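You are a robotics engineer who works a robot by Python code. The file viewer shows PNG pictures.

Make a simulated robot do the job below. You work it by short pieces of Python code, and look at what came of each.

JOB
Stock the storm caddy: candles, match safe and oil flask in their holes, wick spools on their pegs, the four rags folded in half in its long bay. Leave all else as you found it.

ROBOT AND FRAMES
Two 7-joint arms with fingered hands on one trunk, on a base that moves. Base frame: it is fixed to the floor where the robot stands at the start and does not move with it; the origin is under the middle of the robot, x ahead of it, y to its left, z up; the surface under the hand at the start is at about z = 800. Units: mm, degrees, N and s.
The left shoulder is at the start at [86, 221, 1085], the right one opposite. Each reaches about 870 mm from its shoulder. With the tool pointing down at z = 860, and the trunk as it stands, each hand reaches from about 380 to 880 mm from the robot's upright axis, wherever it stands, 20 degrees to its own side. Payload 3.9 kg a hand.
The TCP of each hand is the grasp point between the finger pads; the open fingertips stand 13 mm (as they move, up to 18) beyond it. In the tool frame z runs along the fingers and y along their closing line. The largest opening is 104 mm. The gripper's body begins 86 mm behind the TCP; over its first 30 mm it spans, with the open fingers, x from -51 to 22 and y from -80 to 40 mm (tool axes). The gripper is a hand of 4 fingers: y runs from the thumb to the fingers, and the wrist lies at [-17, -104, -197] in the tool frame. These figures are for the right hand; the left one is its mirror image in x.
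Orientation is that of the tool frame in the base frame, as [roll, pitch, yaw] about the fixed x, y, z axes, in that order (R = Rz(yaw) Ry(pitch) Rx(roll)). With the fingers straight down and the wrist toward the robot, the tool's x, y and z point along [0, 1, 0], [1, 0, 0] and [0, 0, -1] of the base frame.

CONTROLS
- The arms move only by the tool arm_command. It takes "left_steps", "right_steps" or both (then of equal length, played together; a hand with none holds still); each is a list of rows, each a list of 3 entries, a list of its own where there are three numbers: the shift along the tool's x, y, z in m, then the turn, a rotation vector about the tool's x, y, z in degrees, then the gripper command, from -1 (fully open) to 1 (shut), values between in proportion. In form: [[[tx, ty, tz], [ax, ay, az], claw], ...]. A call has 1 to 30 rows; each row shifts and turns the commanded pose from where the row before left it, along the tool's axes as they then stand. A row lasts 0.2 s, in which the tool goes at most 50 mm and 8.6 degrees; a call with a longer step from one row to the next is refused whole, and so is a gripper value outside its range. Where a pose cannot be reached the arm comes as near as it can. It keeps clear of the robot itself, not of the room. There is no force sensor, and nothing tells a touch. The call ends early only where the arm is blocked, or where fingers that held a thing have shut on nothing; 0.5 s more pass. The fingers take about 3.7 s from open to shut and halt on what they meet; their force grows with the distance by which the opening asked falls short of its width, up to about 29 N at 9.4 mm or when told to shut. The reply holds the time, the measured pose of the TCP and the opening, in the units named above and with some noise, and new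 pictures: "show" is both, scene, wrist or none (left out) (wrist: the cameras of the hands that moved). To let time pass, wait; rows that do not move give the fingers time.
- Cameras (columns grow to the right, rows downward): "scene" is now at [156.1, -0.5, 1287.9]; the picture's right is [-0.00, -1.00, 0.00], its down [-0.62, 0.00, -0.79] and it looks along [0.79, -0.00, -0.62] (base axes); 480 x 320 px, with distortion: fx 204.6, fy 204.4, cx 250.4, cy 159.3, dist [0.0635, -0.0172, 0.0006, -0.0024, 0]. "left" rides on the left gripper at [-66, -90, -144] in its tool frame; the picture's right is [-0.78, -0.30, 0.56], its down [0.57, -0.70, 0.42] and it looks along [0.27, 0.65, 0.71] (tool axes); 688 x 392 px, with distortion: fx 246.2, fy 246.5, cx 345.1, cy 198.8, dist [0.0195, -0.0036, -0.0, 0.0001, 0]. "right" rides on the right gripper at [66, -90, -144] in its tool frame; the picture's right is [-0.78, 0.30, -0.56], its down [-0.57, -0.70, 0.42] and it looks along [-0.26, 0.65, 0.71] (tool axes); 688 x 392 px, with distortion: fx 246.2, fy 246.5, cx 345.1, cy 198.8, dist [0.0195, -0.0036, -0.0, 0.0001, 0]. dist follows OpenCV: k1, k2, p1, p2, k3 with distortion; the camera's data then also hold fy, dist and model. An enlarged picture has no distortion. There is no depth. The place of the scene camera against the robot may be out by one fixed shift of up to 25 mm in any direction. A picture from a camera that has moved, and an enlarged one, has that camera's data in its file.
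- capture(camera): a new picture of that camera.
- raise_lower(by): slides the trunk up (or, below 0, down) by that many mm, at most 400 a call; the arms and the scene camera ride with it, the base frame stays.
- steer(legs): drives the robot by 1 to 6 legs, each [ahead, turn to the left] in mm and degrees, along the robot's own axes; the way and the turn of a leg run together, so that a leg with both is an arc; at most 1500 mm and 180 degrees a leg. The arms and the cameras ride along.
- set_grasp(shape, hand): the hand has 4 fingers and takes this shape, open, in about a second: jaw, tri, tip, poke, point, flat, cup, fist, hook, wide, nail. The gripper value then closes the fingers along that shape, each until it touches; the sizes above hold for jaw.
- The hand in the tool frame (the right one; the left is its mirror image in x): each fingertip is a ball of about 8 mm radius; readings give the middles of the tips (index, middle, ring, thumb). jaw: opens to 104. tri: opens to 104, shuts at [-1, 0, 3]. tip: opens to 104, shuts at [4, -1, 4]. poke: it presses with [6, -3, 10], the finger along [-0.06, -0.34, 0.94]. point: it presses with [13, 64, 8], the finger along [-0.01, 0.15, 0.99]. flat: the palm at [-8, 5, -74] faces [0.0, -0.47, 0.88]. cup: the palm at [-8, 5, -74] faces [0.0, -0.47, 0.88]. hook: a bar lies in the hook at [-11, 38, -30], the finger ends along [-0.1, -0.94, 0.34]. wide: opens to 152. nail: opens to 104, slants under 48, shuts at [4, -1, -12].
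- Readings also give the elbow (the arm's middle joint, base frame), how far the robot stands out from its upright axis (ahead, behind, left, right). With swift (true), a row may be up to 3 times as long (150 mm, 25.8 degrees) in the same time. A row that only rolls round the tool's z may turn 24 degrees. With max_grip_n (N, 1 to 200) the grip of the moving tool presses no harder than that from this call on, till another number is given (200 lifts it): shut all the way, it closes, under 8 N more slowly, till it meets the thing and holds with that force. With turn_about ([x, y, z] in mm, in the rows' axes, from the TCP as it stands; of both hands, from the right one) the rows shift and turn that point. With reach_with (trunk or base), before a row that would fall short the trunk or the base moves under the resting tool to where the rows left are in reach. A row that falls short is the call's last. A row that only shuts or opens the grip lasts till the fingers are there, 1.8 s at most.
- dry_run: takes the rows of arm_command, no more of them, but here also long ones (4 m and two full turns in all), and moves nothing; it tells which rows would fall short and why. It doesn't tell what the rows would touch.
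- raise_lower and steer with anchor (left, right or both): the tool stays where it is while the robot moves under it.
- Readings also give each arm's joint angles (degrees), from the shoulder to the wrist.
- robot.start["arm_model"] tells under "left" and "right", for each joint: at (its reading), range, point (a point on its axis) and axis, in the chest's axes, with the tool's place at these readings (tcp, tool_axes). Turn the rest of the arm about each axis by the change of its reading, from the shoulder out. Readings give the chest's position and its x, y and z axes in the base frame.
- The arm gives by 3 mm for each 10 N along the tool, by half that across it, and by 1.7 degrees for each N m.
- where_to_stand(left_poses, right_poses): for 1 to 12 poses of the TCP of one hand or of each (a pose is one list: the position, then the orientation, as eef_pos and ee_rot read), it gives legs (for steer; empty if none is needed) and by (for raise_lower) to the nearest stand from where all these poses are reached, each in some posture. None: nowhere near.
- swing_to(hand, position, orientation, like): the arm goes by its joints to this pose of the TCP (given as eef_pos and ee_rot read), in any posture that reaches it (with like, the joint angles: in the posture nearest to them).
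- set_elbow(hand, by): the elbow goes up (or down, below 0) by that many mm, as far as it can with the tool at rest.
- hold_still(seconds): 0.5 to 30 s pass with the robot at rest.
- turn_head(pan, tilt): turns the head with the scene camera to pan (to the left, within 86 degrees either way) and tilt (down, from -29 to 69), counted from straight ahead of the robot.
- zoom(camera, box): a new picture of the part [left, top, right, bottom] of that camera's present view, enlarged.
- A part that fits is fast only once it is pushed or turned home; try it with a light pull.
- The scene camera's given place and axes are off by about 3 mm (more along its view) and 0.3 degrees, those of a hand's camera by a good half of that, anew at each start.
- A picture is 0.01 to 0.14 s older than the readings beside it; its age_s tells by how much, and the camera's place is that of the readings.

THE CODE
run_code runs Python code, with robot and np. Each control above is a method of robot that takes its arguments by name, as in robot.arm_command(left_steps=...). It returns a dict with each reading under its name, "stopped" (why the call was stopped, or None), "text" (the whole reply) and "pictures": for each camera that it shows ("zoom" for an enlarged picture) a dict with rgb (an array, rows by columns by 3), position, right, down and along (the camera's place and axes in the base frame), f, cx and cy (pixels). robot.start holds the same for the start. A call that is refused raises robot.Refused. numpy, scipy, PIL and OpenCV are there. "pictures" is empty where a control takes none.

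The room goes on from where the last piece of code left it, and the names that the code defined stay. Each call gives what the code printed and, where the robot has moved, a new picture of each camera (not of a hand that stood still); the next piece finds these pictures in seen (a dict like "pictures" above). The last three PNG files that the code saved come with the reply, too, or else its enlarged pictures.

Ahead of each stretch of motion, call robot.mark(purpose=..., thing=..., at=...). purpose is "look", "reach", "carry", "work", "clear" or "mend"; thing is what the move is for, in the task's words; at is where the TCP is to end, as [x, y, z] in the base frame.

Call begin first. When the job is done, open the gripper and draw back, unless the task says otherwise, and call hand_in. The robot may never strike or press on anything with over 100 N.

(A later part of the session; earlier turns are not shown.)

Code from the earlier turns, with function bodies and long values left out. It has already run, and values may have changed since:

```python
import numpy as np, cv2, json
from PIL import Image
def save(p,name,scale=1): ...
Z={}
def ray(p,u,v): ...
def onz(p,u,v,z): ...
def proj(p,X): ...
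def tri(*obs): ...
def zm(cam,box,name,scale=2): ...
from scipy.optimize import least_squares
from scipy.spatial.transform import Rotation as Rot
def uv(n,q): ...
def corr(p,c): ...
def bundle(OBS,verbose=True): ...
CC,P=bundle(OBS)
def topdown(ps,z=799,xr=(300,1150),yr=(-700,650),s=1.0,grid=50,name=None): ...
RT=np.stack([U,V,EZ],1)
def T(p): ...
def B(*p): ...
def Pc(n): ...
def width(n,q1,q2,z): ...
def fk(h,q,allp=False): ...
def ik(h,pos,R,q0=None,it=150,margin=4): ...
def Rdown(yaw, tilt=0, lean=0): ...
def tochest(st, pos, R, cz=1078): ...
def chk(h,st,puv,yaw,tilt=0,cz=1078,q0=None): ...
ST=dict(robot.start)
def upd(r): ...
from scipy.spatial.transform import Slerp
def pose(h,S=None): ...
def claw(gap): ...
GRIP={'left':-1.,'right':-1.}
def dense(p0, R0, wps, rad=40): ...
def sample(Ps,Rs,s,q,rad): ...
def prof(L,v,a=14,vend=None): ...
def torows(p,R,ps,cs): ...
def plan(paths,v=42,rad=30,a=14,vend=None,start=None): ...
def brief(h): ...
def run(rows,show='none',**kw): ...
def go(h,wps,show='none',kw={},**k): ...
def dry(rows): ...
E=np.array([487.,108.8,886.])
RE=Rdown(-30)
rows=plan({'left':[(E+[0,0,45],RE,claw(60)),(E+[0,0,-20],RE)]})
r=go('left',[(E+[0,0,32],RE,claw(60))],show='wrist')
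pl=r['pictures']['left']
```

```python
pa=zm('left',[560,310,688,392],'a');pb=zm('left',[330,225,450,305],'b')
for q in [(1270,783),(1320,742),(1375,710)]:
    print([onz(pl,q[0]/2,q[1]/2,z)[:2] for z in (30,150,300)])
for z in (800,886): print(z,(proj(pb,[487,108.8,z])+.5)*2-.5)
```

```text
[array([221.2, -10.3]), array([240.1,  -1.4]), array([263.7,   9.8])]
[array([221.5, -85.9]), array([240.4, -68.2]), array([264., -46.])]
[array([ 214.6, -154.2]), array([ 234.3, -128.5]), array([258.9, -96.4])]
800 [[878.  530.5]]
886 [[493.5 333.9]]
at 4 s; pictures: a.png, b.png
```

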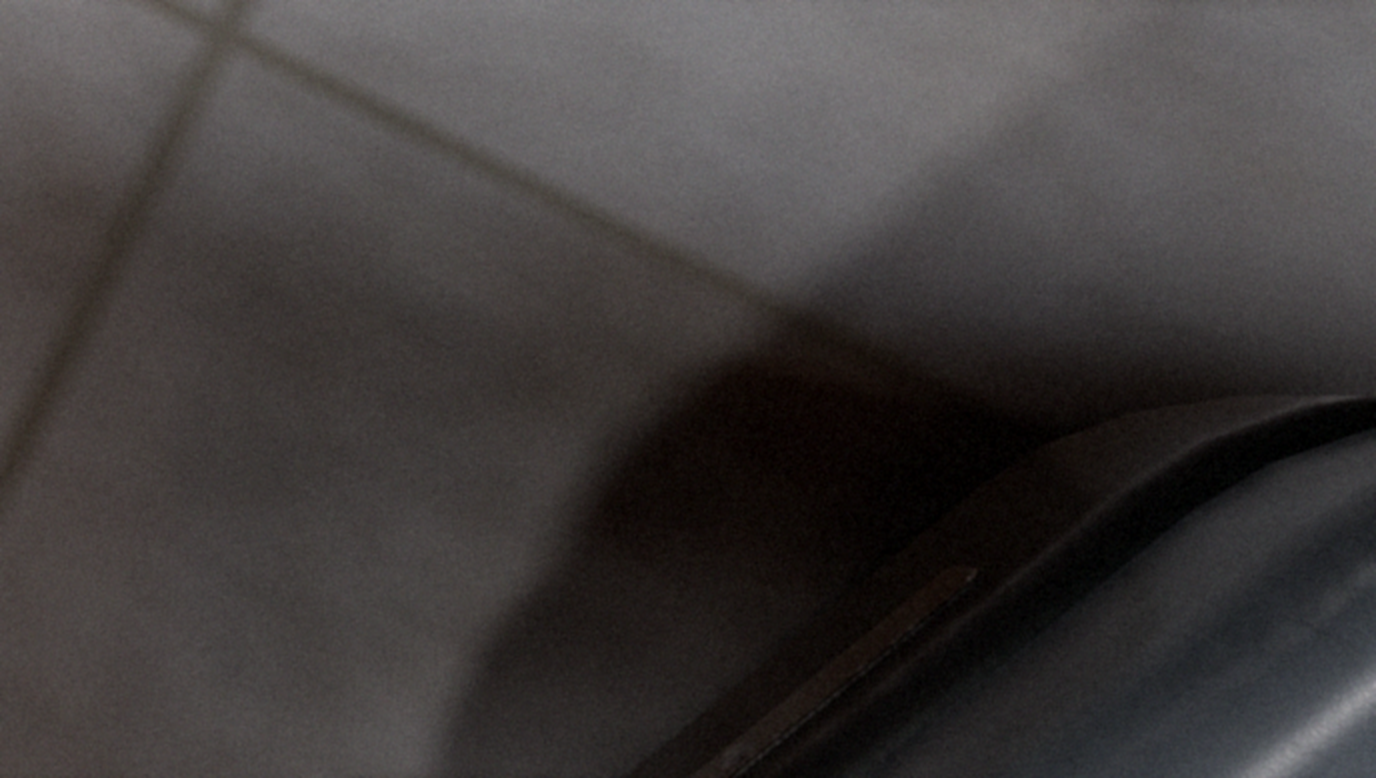

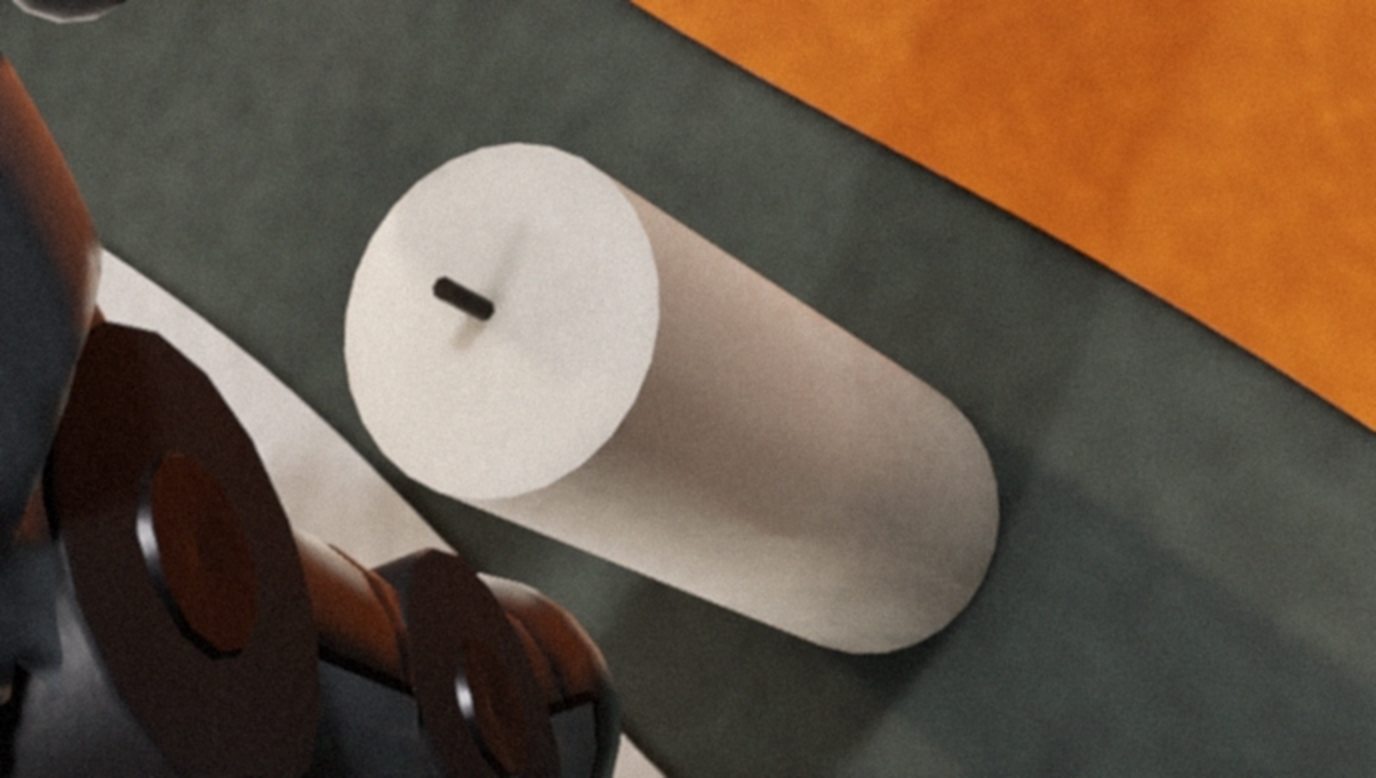

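```python
def un(q,s=2): return ((q[0]+.5)/s-.5,(q[1]+.5)/s-.5)
for q in [(635,775),(760,668),(880,565),(960,500),(1050,442),(1150,411),(1260,397),(1370,396)]:
    print([onz(pa,*un(q),z)[:2] for z in (30,100,150,200,300)])
print('lamp',[onz(pa,*un((972,573)),z)[:2] for z in (30,100,150,200,300)])
def fitc(p,pts,z,r=None,s=2):
    W=np.array([onz(p,*un(q,s),z) for q in pts])[:,:2]
    f=lambda x:np.linalg.norm(W-x[:2],axis=1)-(r or x[2])
    o=least_squares(f,np.r_[W.mean(0),15.]);return np.r_[o.x[:2],z],round(r or o.x[2],2),round(np.abs(o.fun).max(),2)
top=[(527,143),(583,157),(630,197),(659,290),(645,390),(595,456),(530,490),(490,498),(420,483),(370,425),(345,340),(370,238),(440,168)]
bot=[(955,403),(988,455),(998,520),(982,585),(935,633),(870,654),(825,645)]
for z in (882,885,888): print('top',fitc(pb,top,z))
for z in (797,800,803): print('bot',fitc(pb,bot,z),fitc(pb,bot,z,15))
pc=zm('scene',[110,130,370,230],'c',3)
```

```text
[array([235.5,  17.7]), array([245.6,  21.1]), array([252.8,  23.4]), array([260. ,  25.8]), array([274.3,  30.5])]
[array([236. , -24.8]), array([246. , -18.6]), array([253.2, -14.2]), array([260.4,  -9.8]), array([274.7,  -0.9])]
[array([236.5, -65.3]), array([246.5, -56.3]), array([253.7, -49.9]), array([260.8, -43.5]), array([275.1, -30.8])]
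[array([236.4, -91.2]), array([246.4, -80.5]), array([253.6, -72.8]), array([260.7, -65.2]), array([275. , -49.9])]
[array([ 234.4, -117. ]), array([ 244.5, -104.5]), array([251.8, -95.6]), array([259. , -86.7]), array([273.5, -68.9])]
[array([ 228.1, -138.2]), array([ 238.7, -124.3]), array([ 246.2, -114.4]), array([ 253.8, -104.5]), array([268.9, -84.6])]
[array([ 218.9, -156.9]), array([ 230.1, -141.7]), array([ 238.1, -130.9]), array([ 246.1, -120.1]), array([262.1, -98.4])]
[array([ 208.4, -172.4]), array([ 220.3, -156.2]), array([ 228.8, -144.6]), array([ 237.3, -133. ]), array([ 254.3, -109.8])]
lamp [array([226.1, -78.1]), array([236.8, -68.3]), array([244.5, -61.3]), array([252.1, -54.3]), array([267.4, -40.2])]
top (array([490.3, 108.4, 882. ]), np.float64(15.33), np.float64(0.3))
top (array([488.6, 107.7, 885. ]), np.float64(15.07), np.float64(0.29))
top (array([486.8, 107. , 888. ]), np.float64(14.81), np.float64(0.29))
bot (array([491.3, 108.9, 797. ]), np.float64(15.4), np.float64(0.15)) (array([490.8, 108.7, 797. ]), 15, np.float64(0.4))
bot (array([490.1, 108.4, 800. ]), np.float64(15.23), np.float64(0.15)) (array([489.8, 108.3, 800. ]), 15, np.float64(0.27))
bot (array([488.9, 107.9, 803. ]), np.float64(15.05), np.float64(0.15)) (array([488.8, 107.9, 803. ]), 15, np.float64(0.14))
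at 4 s; pictures: c.png
```

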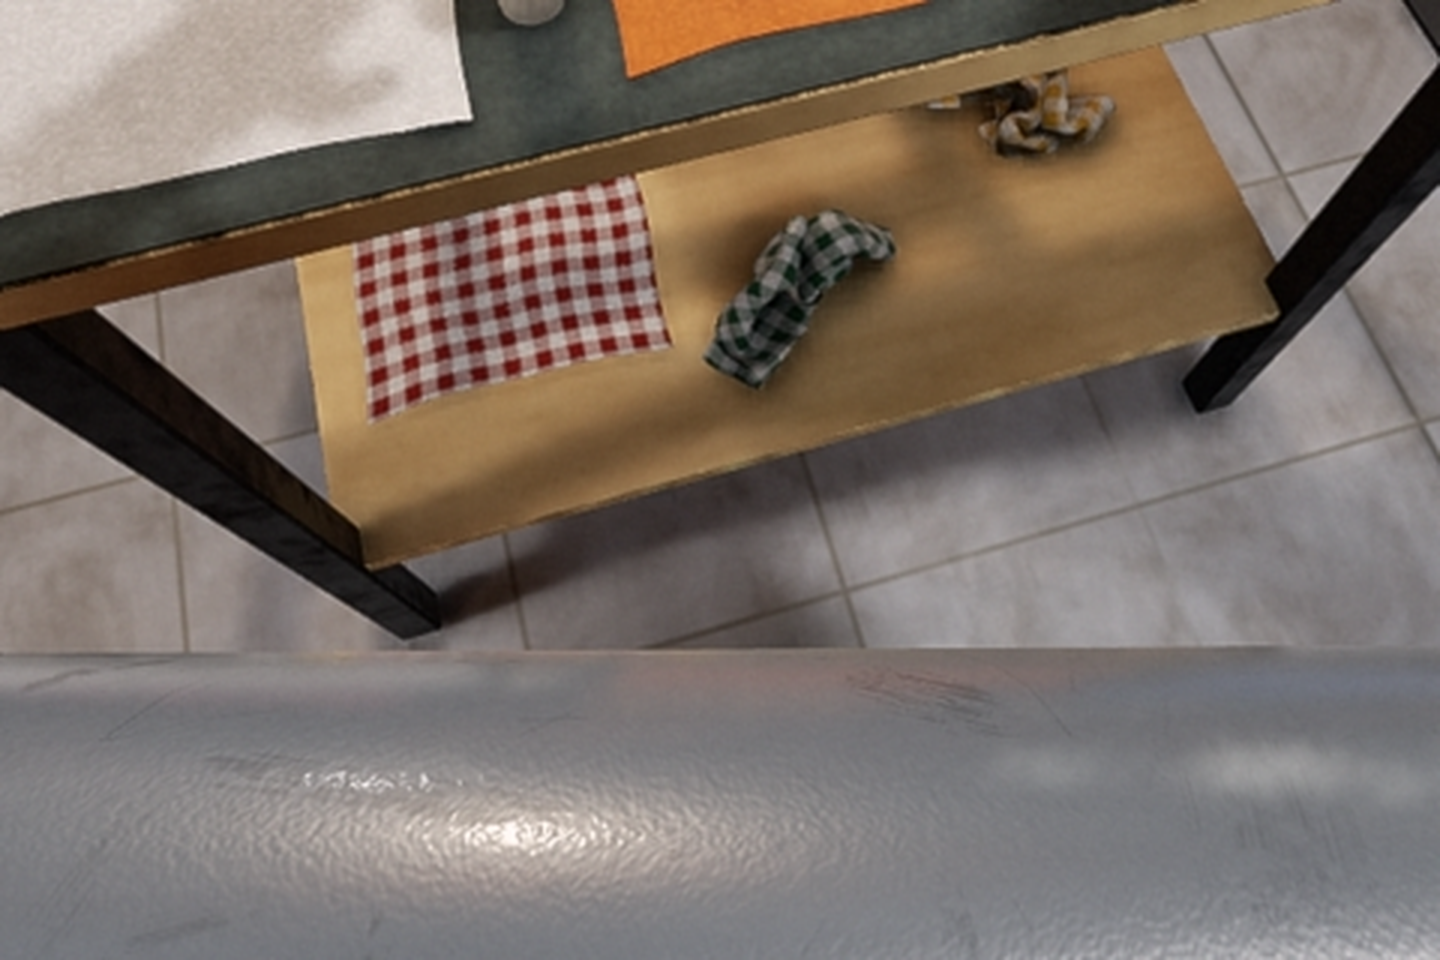

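```python
E=np.array([489.,107.8,866.])
off=RE@np.array([0.6,0.4,0])
go('left',[(E-off,RE,claw(56))],v=25,a=10)
def grip(h,c,n=1,show='none',**kw): return run({h+'_steps':[[[0,0,0],[0,0,0],c]]*n},show,**kw)
r=grip('left',1,2,max_grip_n=10);print(ST['left_fingertips'])
pb=zm('left',[330,225,490,335],'b')
```

```text
["left joints allow a turn about the tool's z of: [240.0, -100.0]"]
left t 5.4 uvz [499.7 -31.  866. ] yaw -30.0 zaxis [-0.002, 0.001, -1.0] gap 55.9 q [ 34.  59. -43. 139.  38. -84.  59.] chestz 1078.1
["left joints allow a turn about the tool's z of: [240.0, -100.0]"]
left t 7.9 uvz [499.8 -31.  866.2] yaw -30.0 zaxis [-0.002, 0.001, -1.0] gap 22.8 q [ 34.  59. -43. 139.  38. -84.  59.] chestz 1078.1
[[-8.1, 16.1, 2.5], [11.3, 13.8, 3.1], [29.6, -7.0, -60.3], [-0.3, -23.6, 3.3]]
at 8 s; pictures: scene, left, b.png
```

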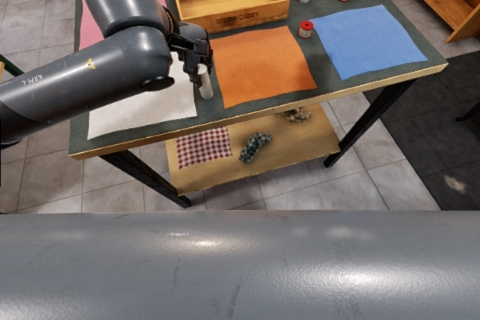

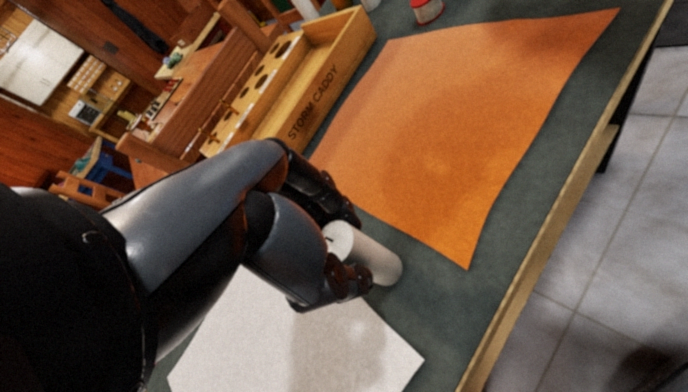

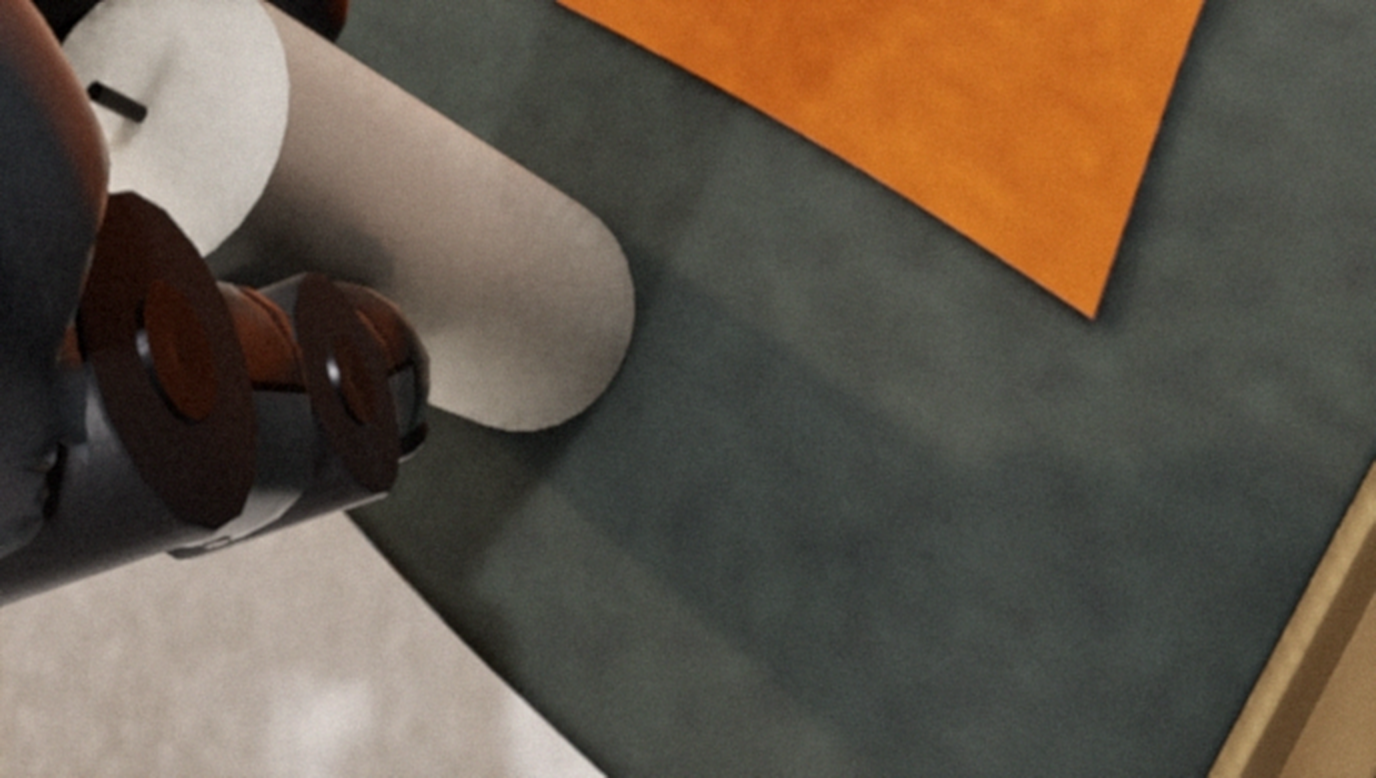

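```python
H={k:P[k].copy() for k in ['H1','H2','H3','H4','H5','HM','HO']}
robot.mark(purpose='carry',thing='candle',at=(H['H1']+[0,0,35]).round().tolist())
p,R=pose('left')
RH1=Rdown(-28)
go('left',[(p+[0,0,70],R),(np.array([H['H1'][0]-162-30,H['H1'][1],968]),RH1)],rad=45)
upd(robot.turn_head(pan=8,tilt=36))
r=upd(robot.steer(legs=[[162,0]]));print(r['text'])
```

```text
["left joints allow a turn about the tool's z of: [40.0, -80.0]"]
left t 10.8 uvz [800.8  -0.4 969.4] yaw -28.1 zaxis [0.005, -0.001, -1.0] gap 19.4 q [ 69.  43. -40.  68.  59. -73.  18.] chestz 1077.3
STOPPED stopped in leg 1: the robot was blocked (the scanner: something stands in the base's way); the commanded pose is now the measured one
t: 17.9
left_eef_pos: [924.3, 221.5, 969.1]
left_ee_rot: [-180.0, 0.0, 78.0]
left_finger_gap: 19.7
left_shape: tri
left_fingertips: [[-7.4, 16.5, 4.0], [11.0, 14.4, 2.9], [29.7, -3.4, -64.1], [-0.3, -23.6, 3.3]]
left_joint angles: [69.6, 43.2, -40.0, 67.1, 58.8, -73.5, 18.0]
left_elbow: [503.1, 346.0, 1053.9]
right_eef_pos: [705.7, -265.5, 1065.0]
right_ee_rot: [179.9, 0.4, 89.9]
right_finger_gap: 103.7
right_shape: jaw
right_fingertips: [[12.3, 59.0, 2.8], [-10.7, 59.5, 3.8], [-34.9, 60.4, 0.0], [0.3, -60.6, 0.7]]
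right_joint angles: [61.5, 87.4, -31.3, 102.2, -96.8, 82.6, -148.8]
right_elbow: [353.9, -484.0, 1137.1]
trunk travel left (down, up): [-530.0, 410.0]
robot x, y, heading: [151.7, -0.6, 0.0]
stands out: [830.0, 240.0, 420.0, 550.0]
chest position: [155.0, 0.1, 1077.5]
chest axes: [[1.0, 0.0016, -0.0003], [-0.0016, 1.0, 0.0], [0.0003, 0.0, 1.0]]
head pan, tilt: [8.0, 36.1]
stopped in leg 1: the robot was blocked (the scanner: something stands in the base's way); the commanded pose is now the measured one
at 18 s; pictures: scene, right, left
```

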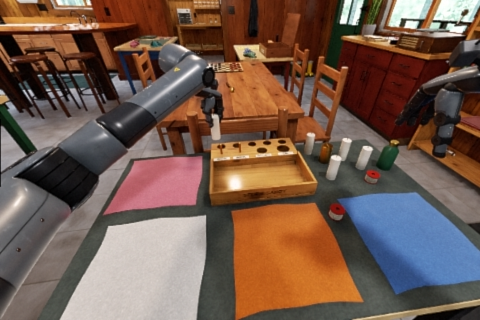

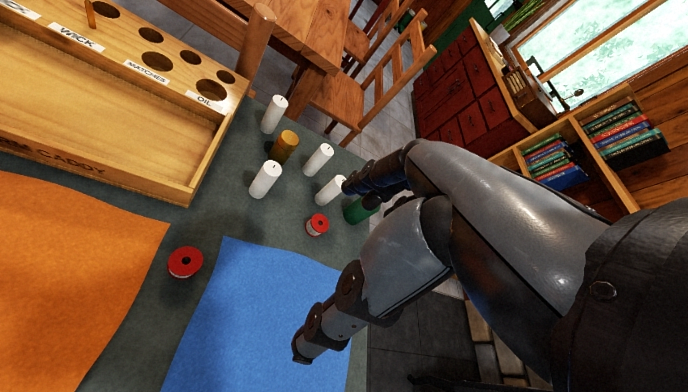

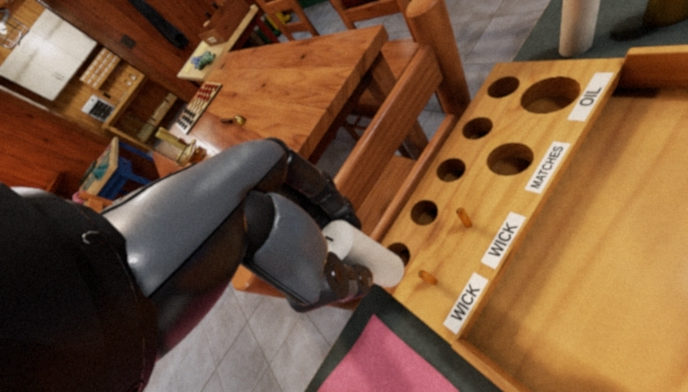

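```python
from scipy.ndimage import map_coordinates,gaussian_filter
def basis(n):
    n=np.array(n,float);n/=np.linalg.norm(n);a=np.cross([0,1.,0],n);a/=np.linalg.norm(a);return a,np.cross(n,a),n
def circ(c,r,ang,n=(0,0,1)):
    a,b,_=basis(n);return np.array(c)+r*(np.cos(ang)[:,None]*a+np.sin(ang)[:,None]*b)
def gimg(p,ch=None,sg=1.0):
    im=np.asarray(p['rgb'],float)
    g=im.mean(2) if ch is None else im@np.array(ch,float)
    return gaussian_filter(g,sg)
def edges(g,q,nr,w,sign):
    t=np.arange(-w,w+.01,.25);pp=q[:,None,:]+t[None,:,None]*nr[:,None,:]
    ok=(pp[...,0].min(1)>1)&(pp[...,1].min(1)>1)&(pp[...,0].max(1)<g.shape[1]-2)&(pp[...,1].max(1)<g.shape[0]-2)
    v=map_coordinates(g,[pp[...,1],pp[...,0]],order=1,mode='nearest');d=gaussian_filter(np.gradient(v,axis=1),(0,2))*4
    d=np.abs(d) if sign==0 else d*sign
    i=d.argmax(1);st=d.max(1);ok&=(i>1)&(i<len(t)-2)
    return q+t[i][:,None]*nr,np.where(ok,st,0)
def rimpts(p,c,r,ws=(14,6,3),sign=1,ch=None,ang=None,free=True,n=(0,0,1),thr=.35):
    g=gimg(p,ch);c=np.array(c,float);ang=np.linspace(0,2*np.pi,72,endpoint=False) if ang is None else ang
    for w in ws:
        q=proj(p,circ(c,r,ang,n));tg=proj(p,circ(c,r,ang+.01,n))-q;nr=np.c_[tg[:,1],-tg[:,0]];nr/=np.linalg.norm(nr,axis=1)[:,None]
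        nr*=np.sign(((q-proj(p,c))*nr).sum(1))[:,None]
        e,st=edges(g,q,nr,w,sign);ok=st>thr*np.percentile(st,75)+.5
        W=np.array([onz(p,*x,c[2]) for x in e[ok]])[:,:2]
        f=lambda x:np.linalg.norm(W-x[:2],axis=1)-(x[2] if free else r)
        o=least_squares(f,np.r_[c[:2],r],loss='cauchy',f_scale=.3);c[:2]=o.x[:2];r=o.x[2] if free else r
    inl=np.abs(o.fun)<.5
    return c,r,e[ok][inl],(int(inl.sum()),round(float(np.sqrt(np.mean(o.fun[inl]**2))),2))
def zat(cam,X,half,name=None):
    p=robot.capture(camera=cam)['pictures'][cam] if not isinstance(X,tuple) else None
    u,v=proj(corr(p,CC['S']) if cam=='scene' else p,X)[0];hh,ww=p['rgb'].shape[:2];hv=half*hh/ww
    u=np.clip(u,half,ww-half);v=np.clip(v,hv,hh-hv)
    z=robot.zoom(camera=cam,box=[int(round(x)) for x in(u-half,v-hv,u+half,v+hv)])['pictures']['zoom']
    if cam=='scene': z=corr(z,CC['S'])
    if name: Z[name]=z;save(z,name+'.png',2 if cam!='scene' else 2.5)
    return z
def over(p,curves,name,s=2,pts=None):
    im=cv2.resize(np.asarray(p['rgb']).astype(np.uint8),None,fx=s,fy=s,interpolation=cv2.INTER_CUBIC)
    for cv in curves:
        for x in (proj(p,cv)+.5)*s-.5: cv2.circle(im,(int(round(x[0])),int(round(x[1]))),1,(0,255,0),-1)
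    if pts is not None:
        for x in (np.array(pts)+.5)*s-.5: cv2.circle(im,(int(round(x[0])),int(round(x[1]))),2,(255,0,255),-1)
    Image.fromarray(im).save(name)
A72=np.linspace(0,2*np.pi,72,endpoint=False)
HR=dict(H1=16.6,H2=16.6,H3=16.6,H4=16.6,H5=16.6,HM=20.9,HO=25)
pa=zm('left',[380,60,640,208],'a');pb=zm('left',[310,190,500,298],'b')
LH={}
for k in ['H2','H3','H4','H5','HM','HO']:
    pp=pb if k=='H2' else pa
    c,rr,e,q=rimpts(pp,np.r_[H[k][:2],840],HR[k]);LH[k]=(pp,c,rr,e);print(k,T(c),round(rr,2),q)
pr=zm('right',[90,0,270,110],'c');RHh={}
for k in ['H3','H4','H5','HM','HO']:
    c,rr,e,q=rimpts(pr,np.r_[H[k][:2],840],HR[k]);RHh[k]=c;print('R',k,T(c),round(rr,2),q, T(tri((pr,*proj(pr,c)[0]),(LH[k][0],*proj(LH[k][0],LH[k][1])[0]))[0]))
```

```text
H2 [ 983.4 -116.5  840. ] 16.98 (72, 0.09)
H3 [ 983.4 -178.6  840. ] 16.95 (72, 0.09)
H4 [ 983.3 -241.   840. ] 16.95 (72, 0.09)
H5 [ 983.3 -303.7  840. ] 16.96 (72, 0.08)
HM [ 932.5 -209.5  840. ] 21.11 (72, 0.09)
HO [ 932.3 -294.9  840. ] 25.3 (72, 0.11)
R H3 [ 979.5 -176.5  840. ] 16.6 (72, 0.09) [ 981.4 -177.1  840.5]
R H4 [ 979.4 -237.   840. ] 16.63 (72, 0.08) [ 980.3 -238.   841.8]
R H5 [ 979.4 -297.6  840. ] 16.67 (72, 0.09) [ 979.5 -298.7  842.8]
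R HM [ 929.8 -206.5  840. ] 20.66 (72, 0.09) [ 930.6 -207.4  841.3]
R HO [ 929.7 -289.3  840. ] 24.79 (72, 0.11) [ 929.6 -290.5  842.6]
at 18 s; pictures: a.png, b.png, c.png
```

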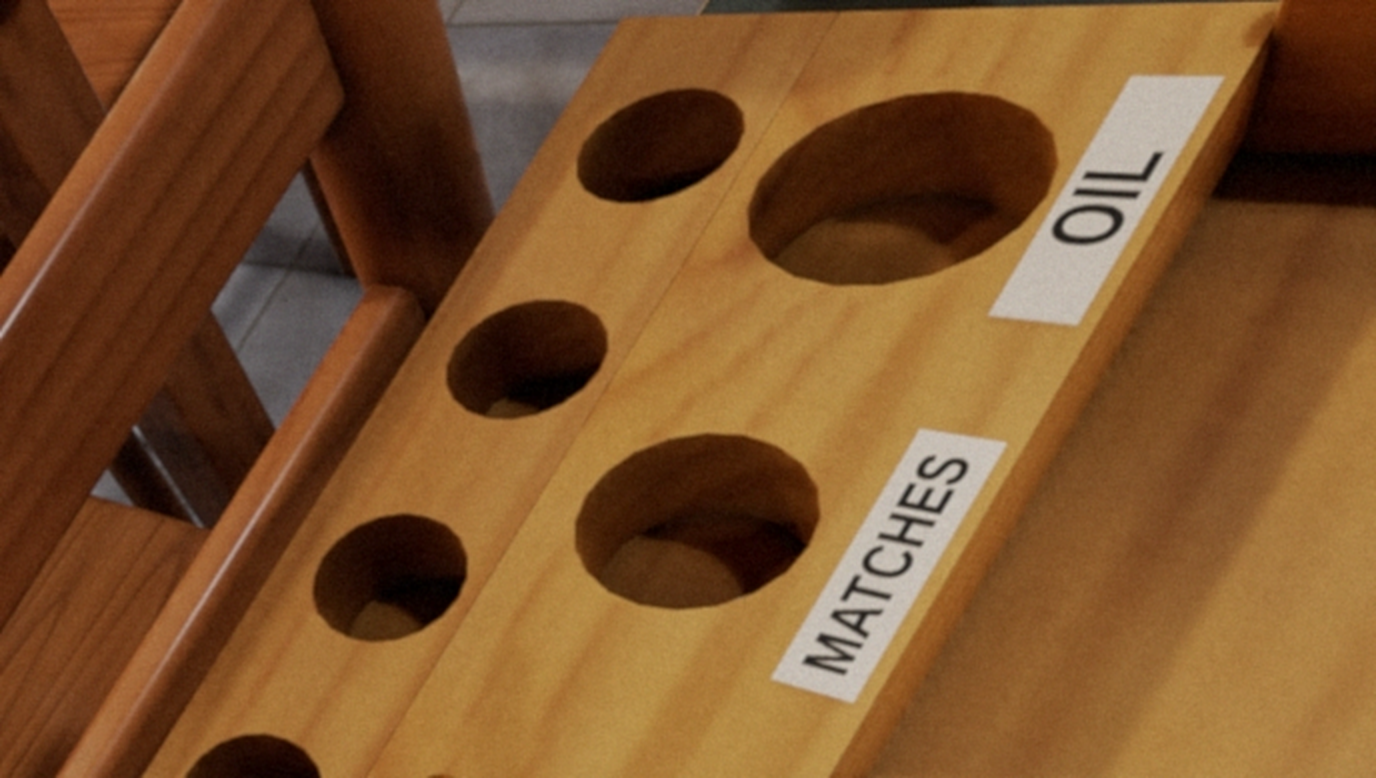

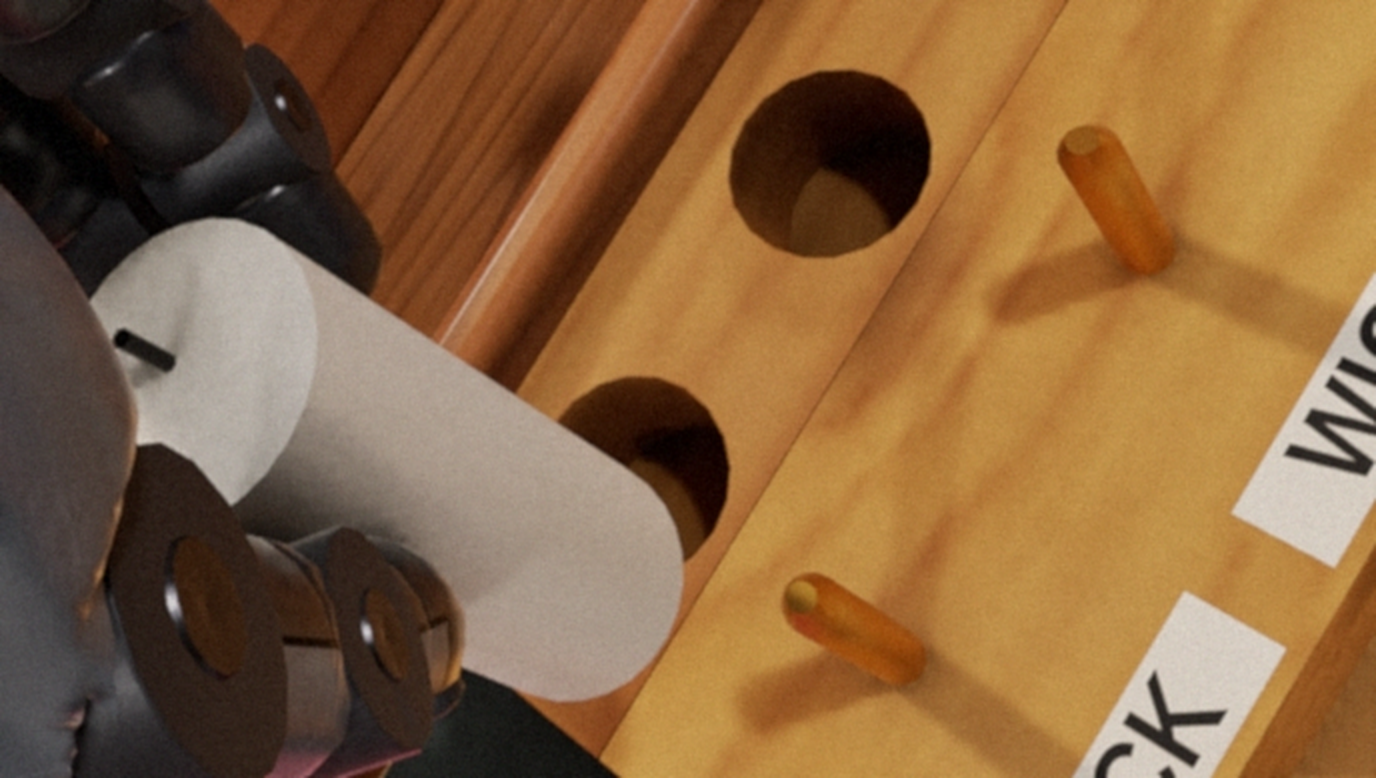

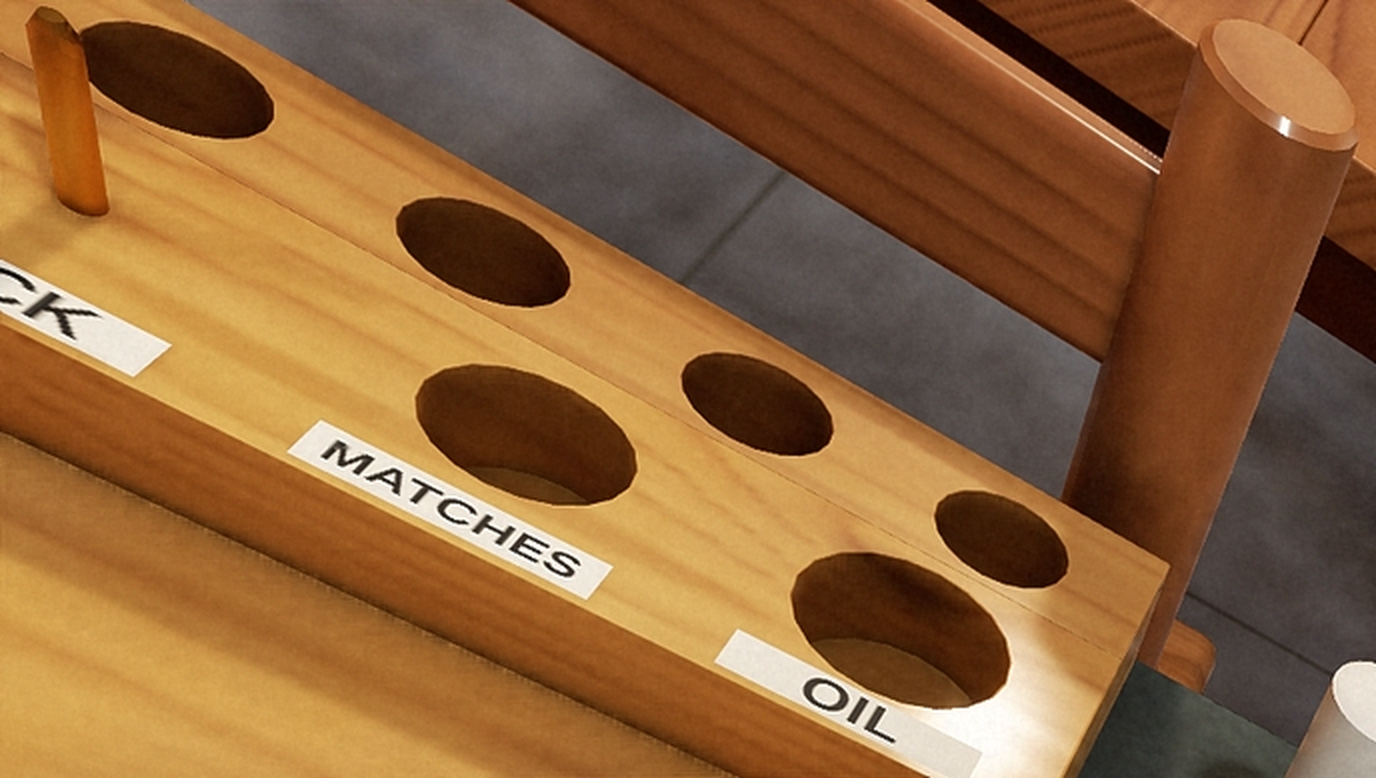

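```python
def cylpts(p,x,parts=('bot','side','top'),top=None,n=24):
    # x: bottom centre(3), tilt x,y (rad), r, L
    c=x[:3];ax=np.array([x[3],x[4],1.]);ax/=np.linalg.norm(ax);r,L=x[5],x[6];a,b,_=basis(ax)
    d=p['position']-c;a0=np.arctan2(d@b,d@a);D=np.hypot(d@a,d@b);ht=np.arccos(min(r/D,.999))
    Pp=[];Pt=[];Pc_=[]
    def add(an,h,along):
        an=np.atleast_1d(an)*np.ones_like(h);h=h*np.ones_like(an)
        f=lambda an,h,rr=r:c+rr*(np.cos(an)[:,None]*a+np.sin(an)[:,None]*b)+h[:,None]*ax
        Pp.append(f(an,h));Pt.append(f(an,h+.5) if along else f(an+.01,h));Pc_.append(f(an,h,r*.5))
    if 'bot' in parts: add(a0+np.linspace(-ht,ht,n),np.zeros(n),0)
    if 'side' in parts:
        for s in(-1,1): add(a0+s*ht,np.linspace(.04,.96,n)*L,1)
    if 'top' in parts: add(a0+np.linspace(ht,2*np.pi-ht,n),np.full(n,L),0)
    if 'topn' in parts: add(a0+np.linspace(-ht,ht,n),np.full(n,L),0)
    q,qt,qc=[proj(p,np.concatenate(v)) for v in(Pp,Pt,Pc_)]
    t=qt-q;nr=np.c_[t[:,1],-t[:,0]];nr/=np.linalg.norm(nr,axis=1)[:,None];nr*=np.sign(((q-qc)*nr).sum(1))[:,None]
    return q,nr,np.concatenate(Pp)
def fitcyl(views,x0,sig,ws=(16,8,4,2.5),sign=-1,ch=(0,0,1),parts=('bot','side','top'),name=None,thr=.25):
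    x0=np.array(x0,float);x=x0.copy();sig=np.array(sig,float);gs=[gimg(p,ch) for p in views]
    for w in ws:
        ob=[]
        for p,g in zip(views,gs):
            q,nr,_=cylpts(p,x,parts);e,st=edges(g,q,nr,w,sign);ob.append((e,nr,st>thr*np.percentile(st,75)+.5))
        def f(y):
            xx=x0+y*sig
            return np.concatenate([((cylpts(p,xx,parts)[0]-e)*nr).sum(1)[ok]/.7 for p,(e,nr,ok) in zip(views,ob)])
        y=(x-x0)/sig
        for _ in range(4):
            r0=f(y);wt=1/np.sqrt(1+(r0/max(w/4,1))**2)
            y=least_squares(lambda y:np.r_[f(y)*wt**2,y],y).x
        x=x0+y*sig
    res=f(y)*.7
    if name: over(views[0],[cylpts(views[0],x,parts,n=60)[2]],name,pts=ob[0][0][ob[0][2]])
    return x,(int((np.abs(res)<1).sum()),len(res),round(float(np.median(np.abs(res))),2))
def intool(h,x):
    p,R=pose(h);ax=np.array([x[3],x[4],1.]);ax/=np.linalg.norm(ax);return R.T@(x[:3]-p),R.T@ax
p,R=pose('left')
x,q=fitcyl([pb],np.r_[p+R@[0,-2,64],0,0,15,83],[5,5,.3,.1,.1,2,5],name='a.png')
print(q,np.round(x,3).tolist(),[np.round(v,3).tolist() for v in intool('left',x)])
c,rr,e,q=rimpts(pb,B(983.4,-54.4,840),16.95,ang=np.radians(np.arange(0,360,4)),ws=(5,3),free=False);print(T(c),q)
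print(T(pb['position']))
```

```text
(64, 64, 0.03) [923.589, 222.611, 905.101, 0.014, -0.002, 15.148, 81.84] [[0.939, -0.927, 63.999], [0.001, 0.014, -1.0]]
[983.5 -54.5 840. ] (50, 0.08)
[ 840.1  -57.2 1112.7]
at 18 s; pictures: a.png
```

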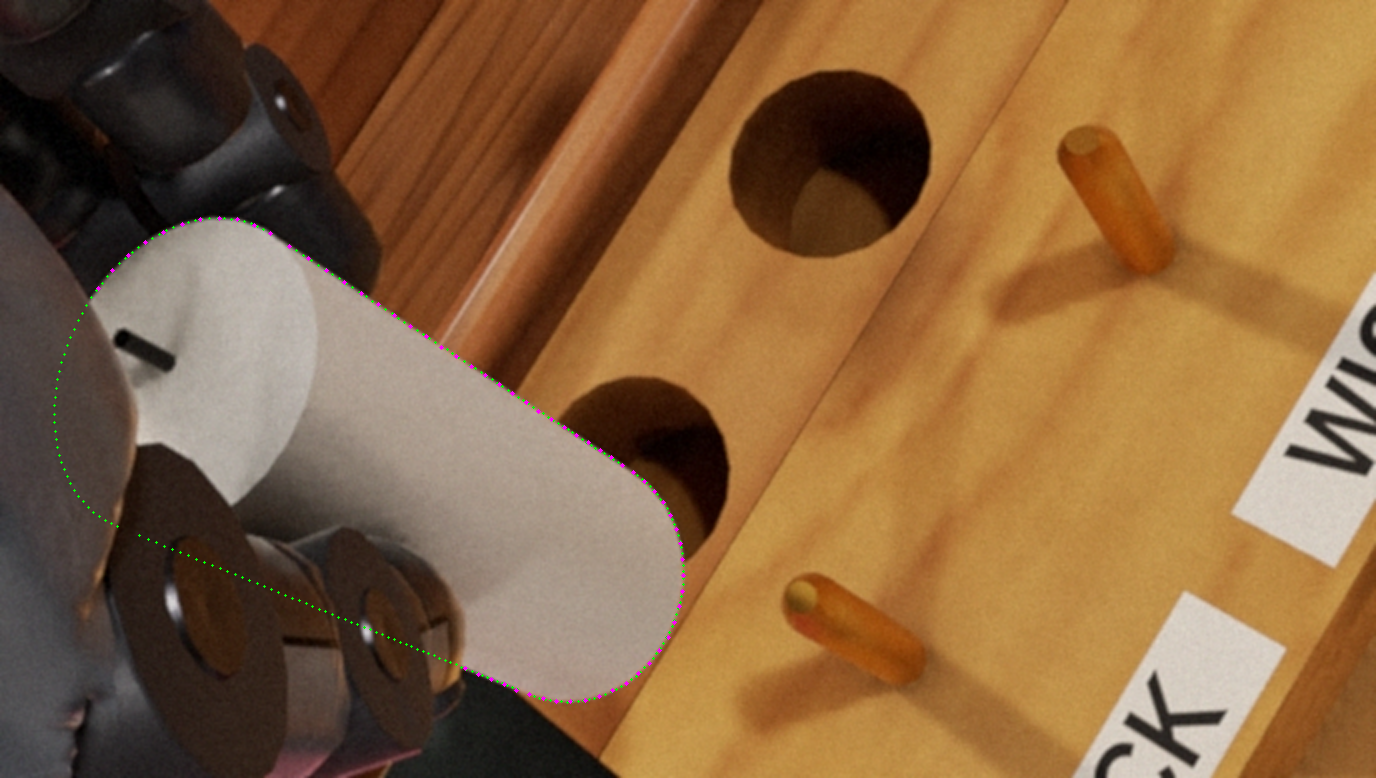

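```python
tgt=B(980.6,-54.5,845.5);offc=np.array([0.3,-1.8,62])
pbO=pb;LH1=c.copy()
go('left',[(tgt+[0,0,30]-RH1@offc,RH1),(tgt+[0,0,10]-RH1@offc,RH1)],v=25,a=10,rad=15)
pb=zm('left',[320,160,540,320],'b')
p,R=pose('left')
x,q=fitcyl([pb],np.r_[p+R@offc,0,0,15,81],[5,5,5,.1,.1,.01,5],name='a.png')
print(q,T(x[:3]),np.round(x,3).tolist(),[np.round(v,3).tolist() for v in intool('left',x)])
pa=zm('left',[380,20,660,208],'c')
for k in ['H2','H3','H4','H5','HM','HO']:
    pp,c0,r0,_=LH[k];c1=pp['position']+(c0-pp['position'])*.98
    c,rr,e,q=rimpts(pb if k=='H2' else pa,c1,r0*.98);cam=pb['position']
    d0=pp['position'][2]-840;d1=cam[2]-c[2];rt=(pp['position'][2]-cam[2])/(d0/r0-d1/rr)
    print(k,T(c),round(rr,2),q,'true r',round(rt,2),'z',round(cam[2]-d1*rt/rr,1),T(tri((pp,*proj(pp,c0)[0]),(pa,*proj(pa,c)[0]))[0]))
```

```text
["left joints allow a turn about the tool's z of: [20.0, -60.0]"]
left t 19.5 uvz [982.5 -55.8 916.8] yaw -27.9 zaxis [0.002, -0.001, -1.0] gap 20.6 q [ 72.  35. -43.  51.  58. -65.  12.] chestz 1077.5
(64, 65, 0.05) [981.  -55.2 854.5] [958.259, 217.354, 854.465, -0.003, 0.012, 15.0, 81.585] [[-0.168, -1.648, 62.332], [0.011, -0.003, -1.0]]
H2 [ 981.1 -115.1  845.5] 16.71 (72, 0.08) true r 16.39 z 849.6 [ 986.8 -117.6  833.8]
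H3 [ 981.1 -176.3  845.5] 16.7 (72, 0.09) true r 16.25 z 851.3 [ 982.5 -177.8  842.1]
H4 [ 981.1 -237.9  845.5] 16.71 (72, 0.08) true r 16.21 z 852.0 [ 979.5 -235.8  848. ]
H5 [ 981.1 -299.8  845.5] 16.74 (72, 0.08) true r 16.16 z 852.9 [ 978.6 -295.1  849.7]
HM [ 930.9 -206.8  845.5] 20.82 (72, 0.09) true r 20.16 z 852.3 [ 930.8 -206.6  845.5]
HO [ 930.8 -291.   845.5] 24.96 (72, 0.11) true r 24.1 z 852.9 [ 929.8 -287.7  848.5]
at 19 s; pictures: scene, left, b.png, a.png, c.png
```

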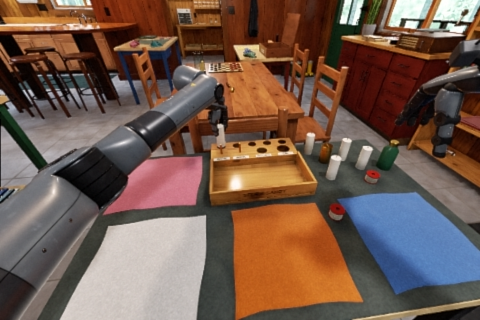

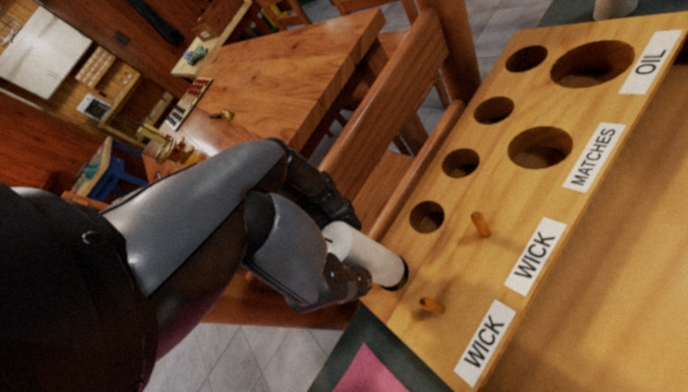

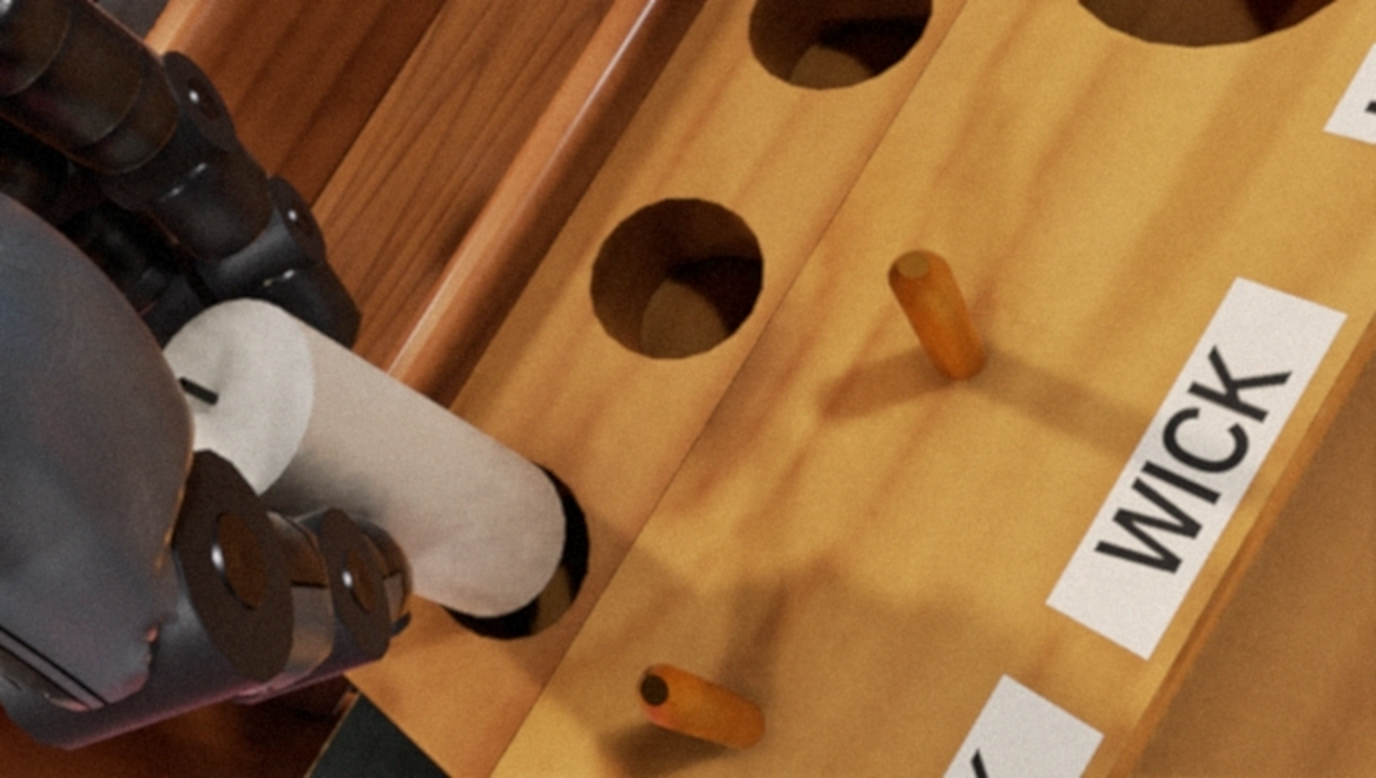

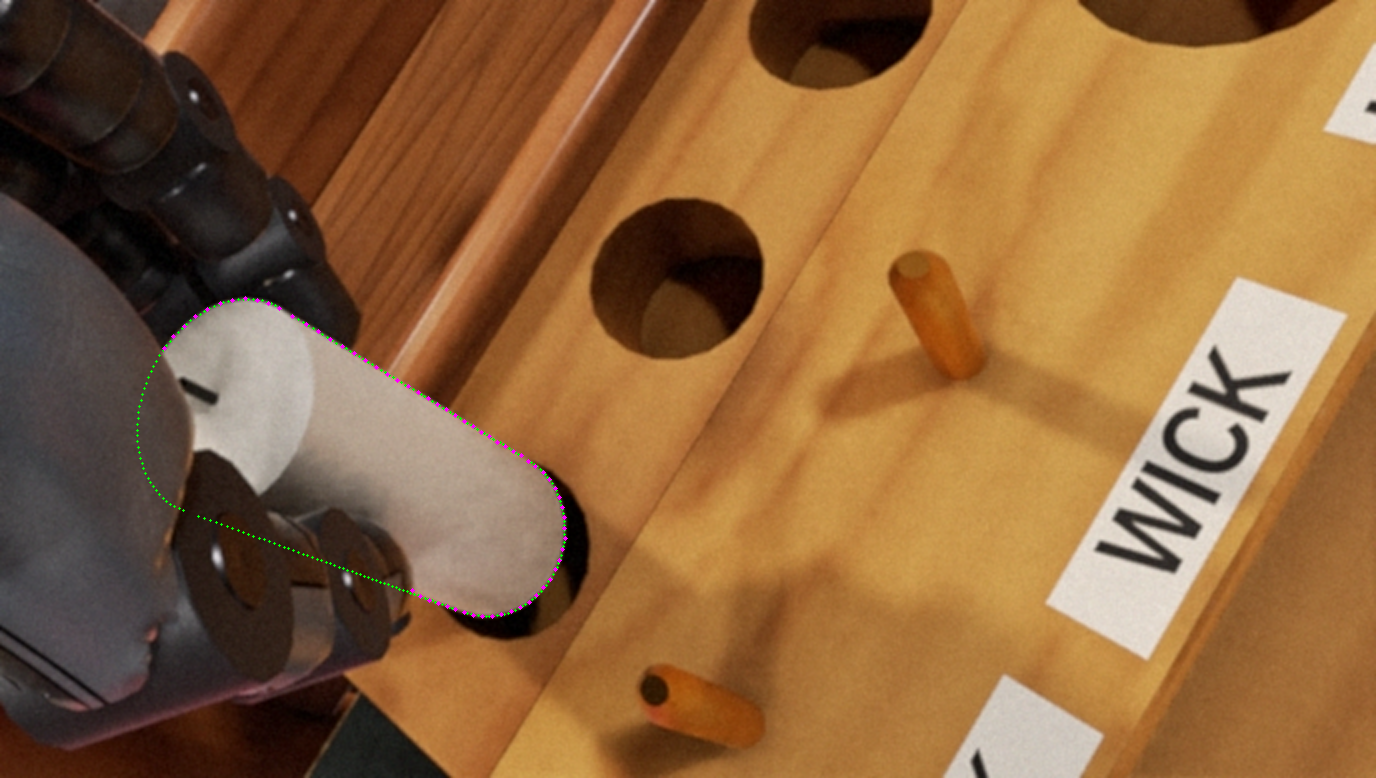

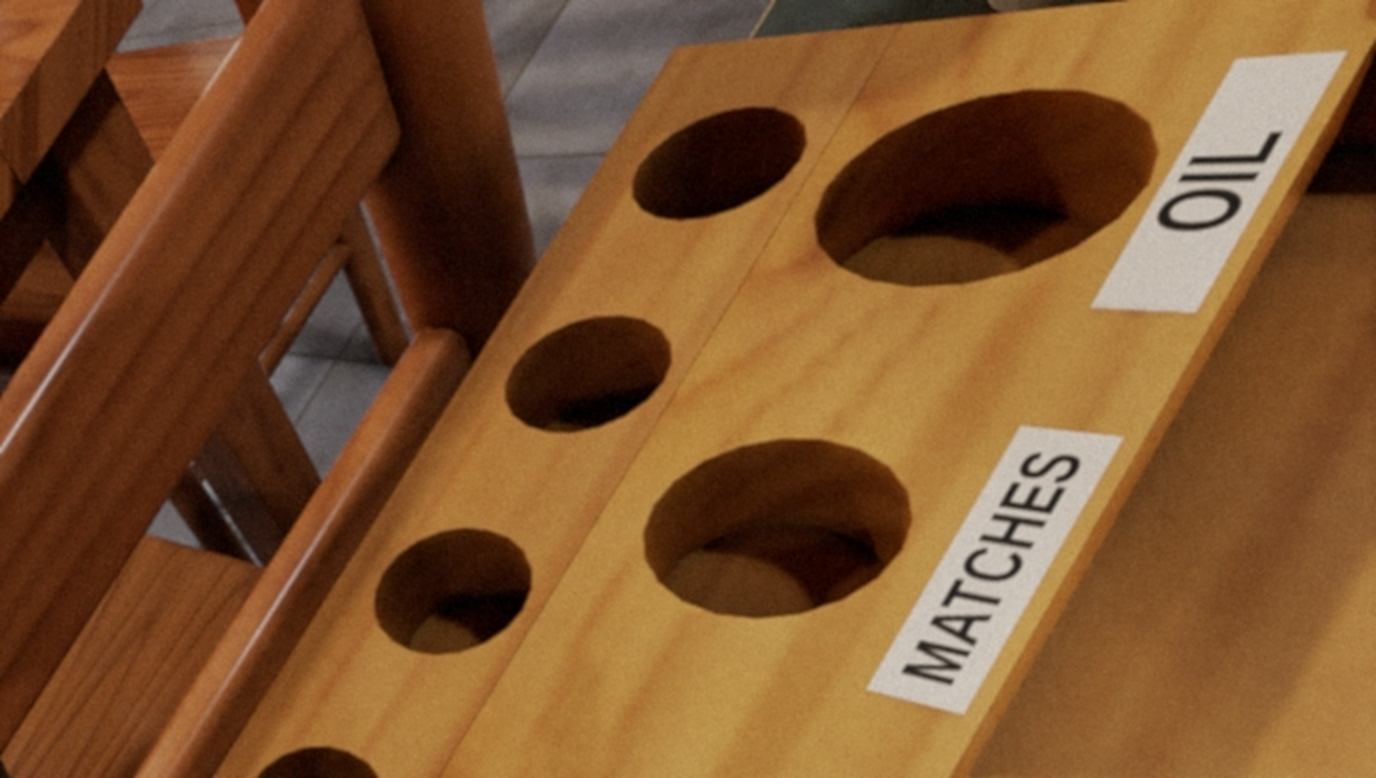

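```python
c1,rr,e,q=rimpts(pb,B(981.1,-54,845.5),16.7,ang=np.radians(np.arange(110,290,3)),ws=(4,3),free=False);print('H1 left',T(c1),q)
xl=x.copy()
ps=zat('scene',B(981,-100,860),40,'s')
Hs={}
for k in ['H2','H3','HM']:
    c,rr,e,q=rimpts(ps,H[k]-[5,0,0],HR[k],ws=(8,4,2.5),free=False);Hs[k]=c;print(k,T(c),q)
c1s=2*Hs['H2']-Hs['H3'];c1s[2]=Hs['H2'][2]
xs,q=fitcyl([ps],np.r_[c1s+[0,0,9],xl[3:5],15,81.5],[5,5,5,.005,.005,.01,.5],ws=(8,4,2.5))
print(T(xs[:3]),q)
over(ps,[cylpts(ps,xs)[2],circ(c1s,16.6,A72)],'a.png',s=3)
def reloff(obs):
    # obs: (picture, hole centre, candle bottom) each in that picture's own frame
    A=[];b=[]
    for p,hc,cb,w in obs:
        o=p['position'];d=cb-o;d/=np.linalg.norm(d);M=np.eye(3)-np.outer(d,d)
        A.append(M*w);b.append(M@(cb-hc)*w)
    s=np.linalg.lstsq(np.vstack(A),np.concatenate(b),rcond=None);return s[0],s[1]
d,rs=reloff([(pb,c1,xl[:3],1),(ps,c1s,xs[:3],.5)]);print('offset uvz',T(d),rs)
```

```text
H1 left [981.  -54.  845.5] (58, 0.11)
H2 [ 985.5 -114.3  839.4] (53, 0.22)
H3 [ 984.9 -175.4  840. ] (72, 0.17)
HM [ 934.4 -205.8  840.5] (71, 0.2)
[974.4 -54.2 851.8] (69, 69, 0.04)
offset uvz [ 3.  -0.8  3.4] [0.]
at 19 s; pictures: s.png, a.png
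```

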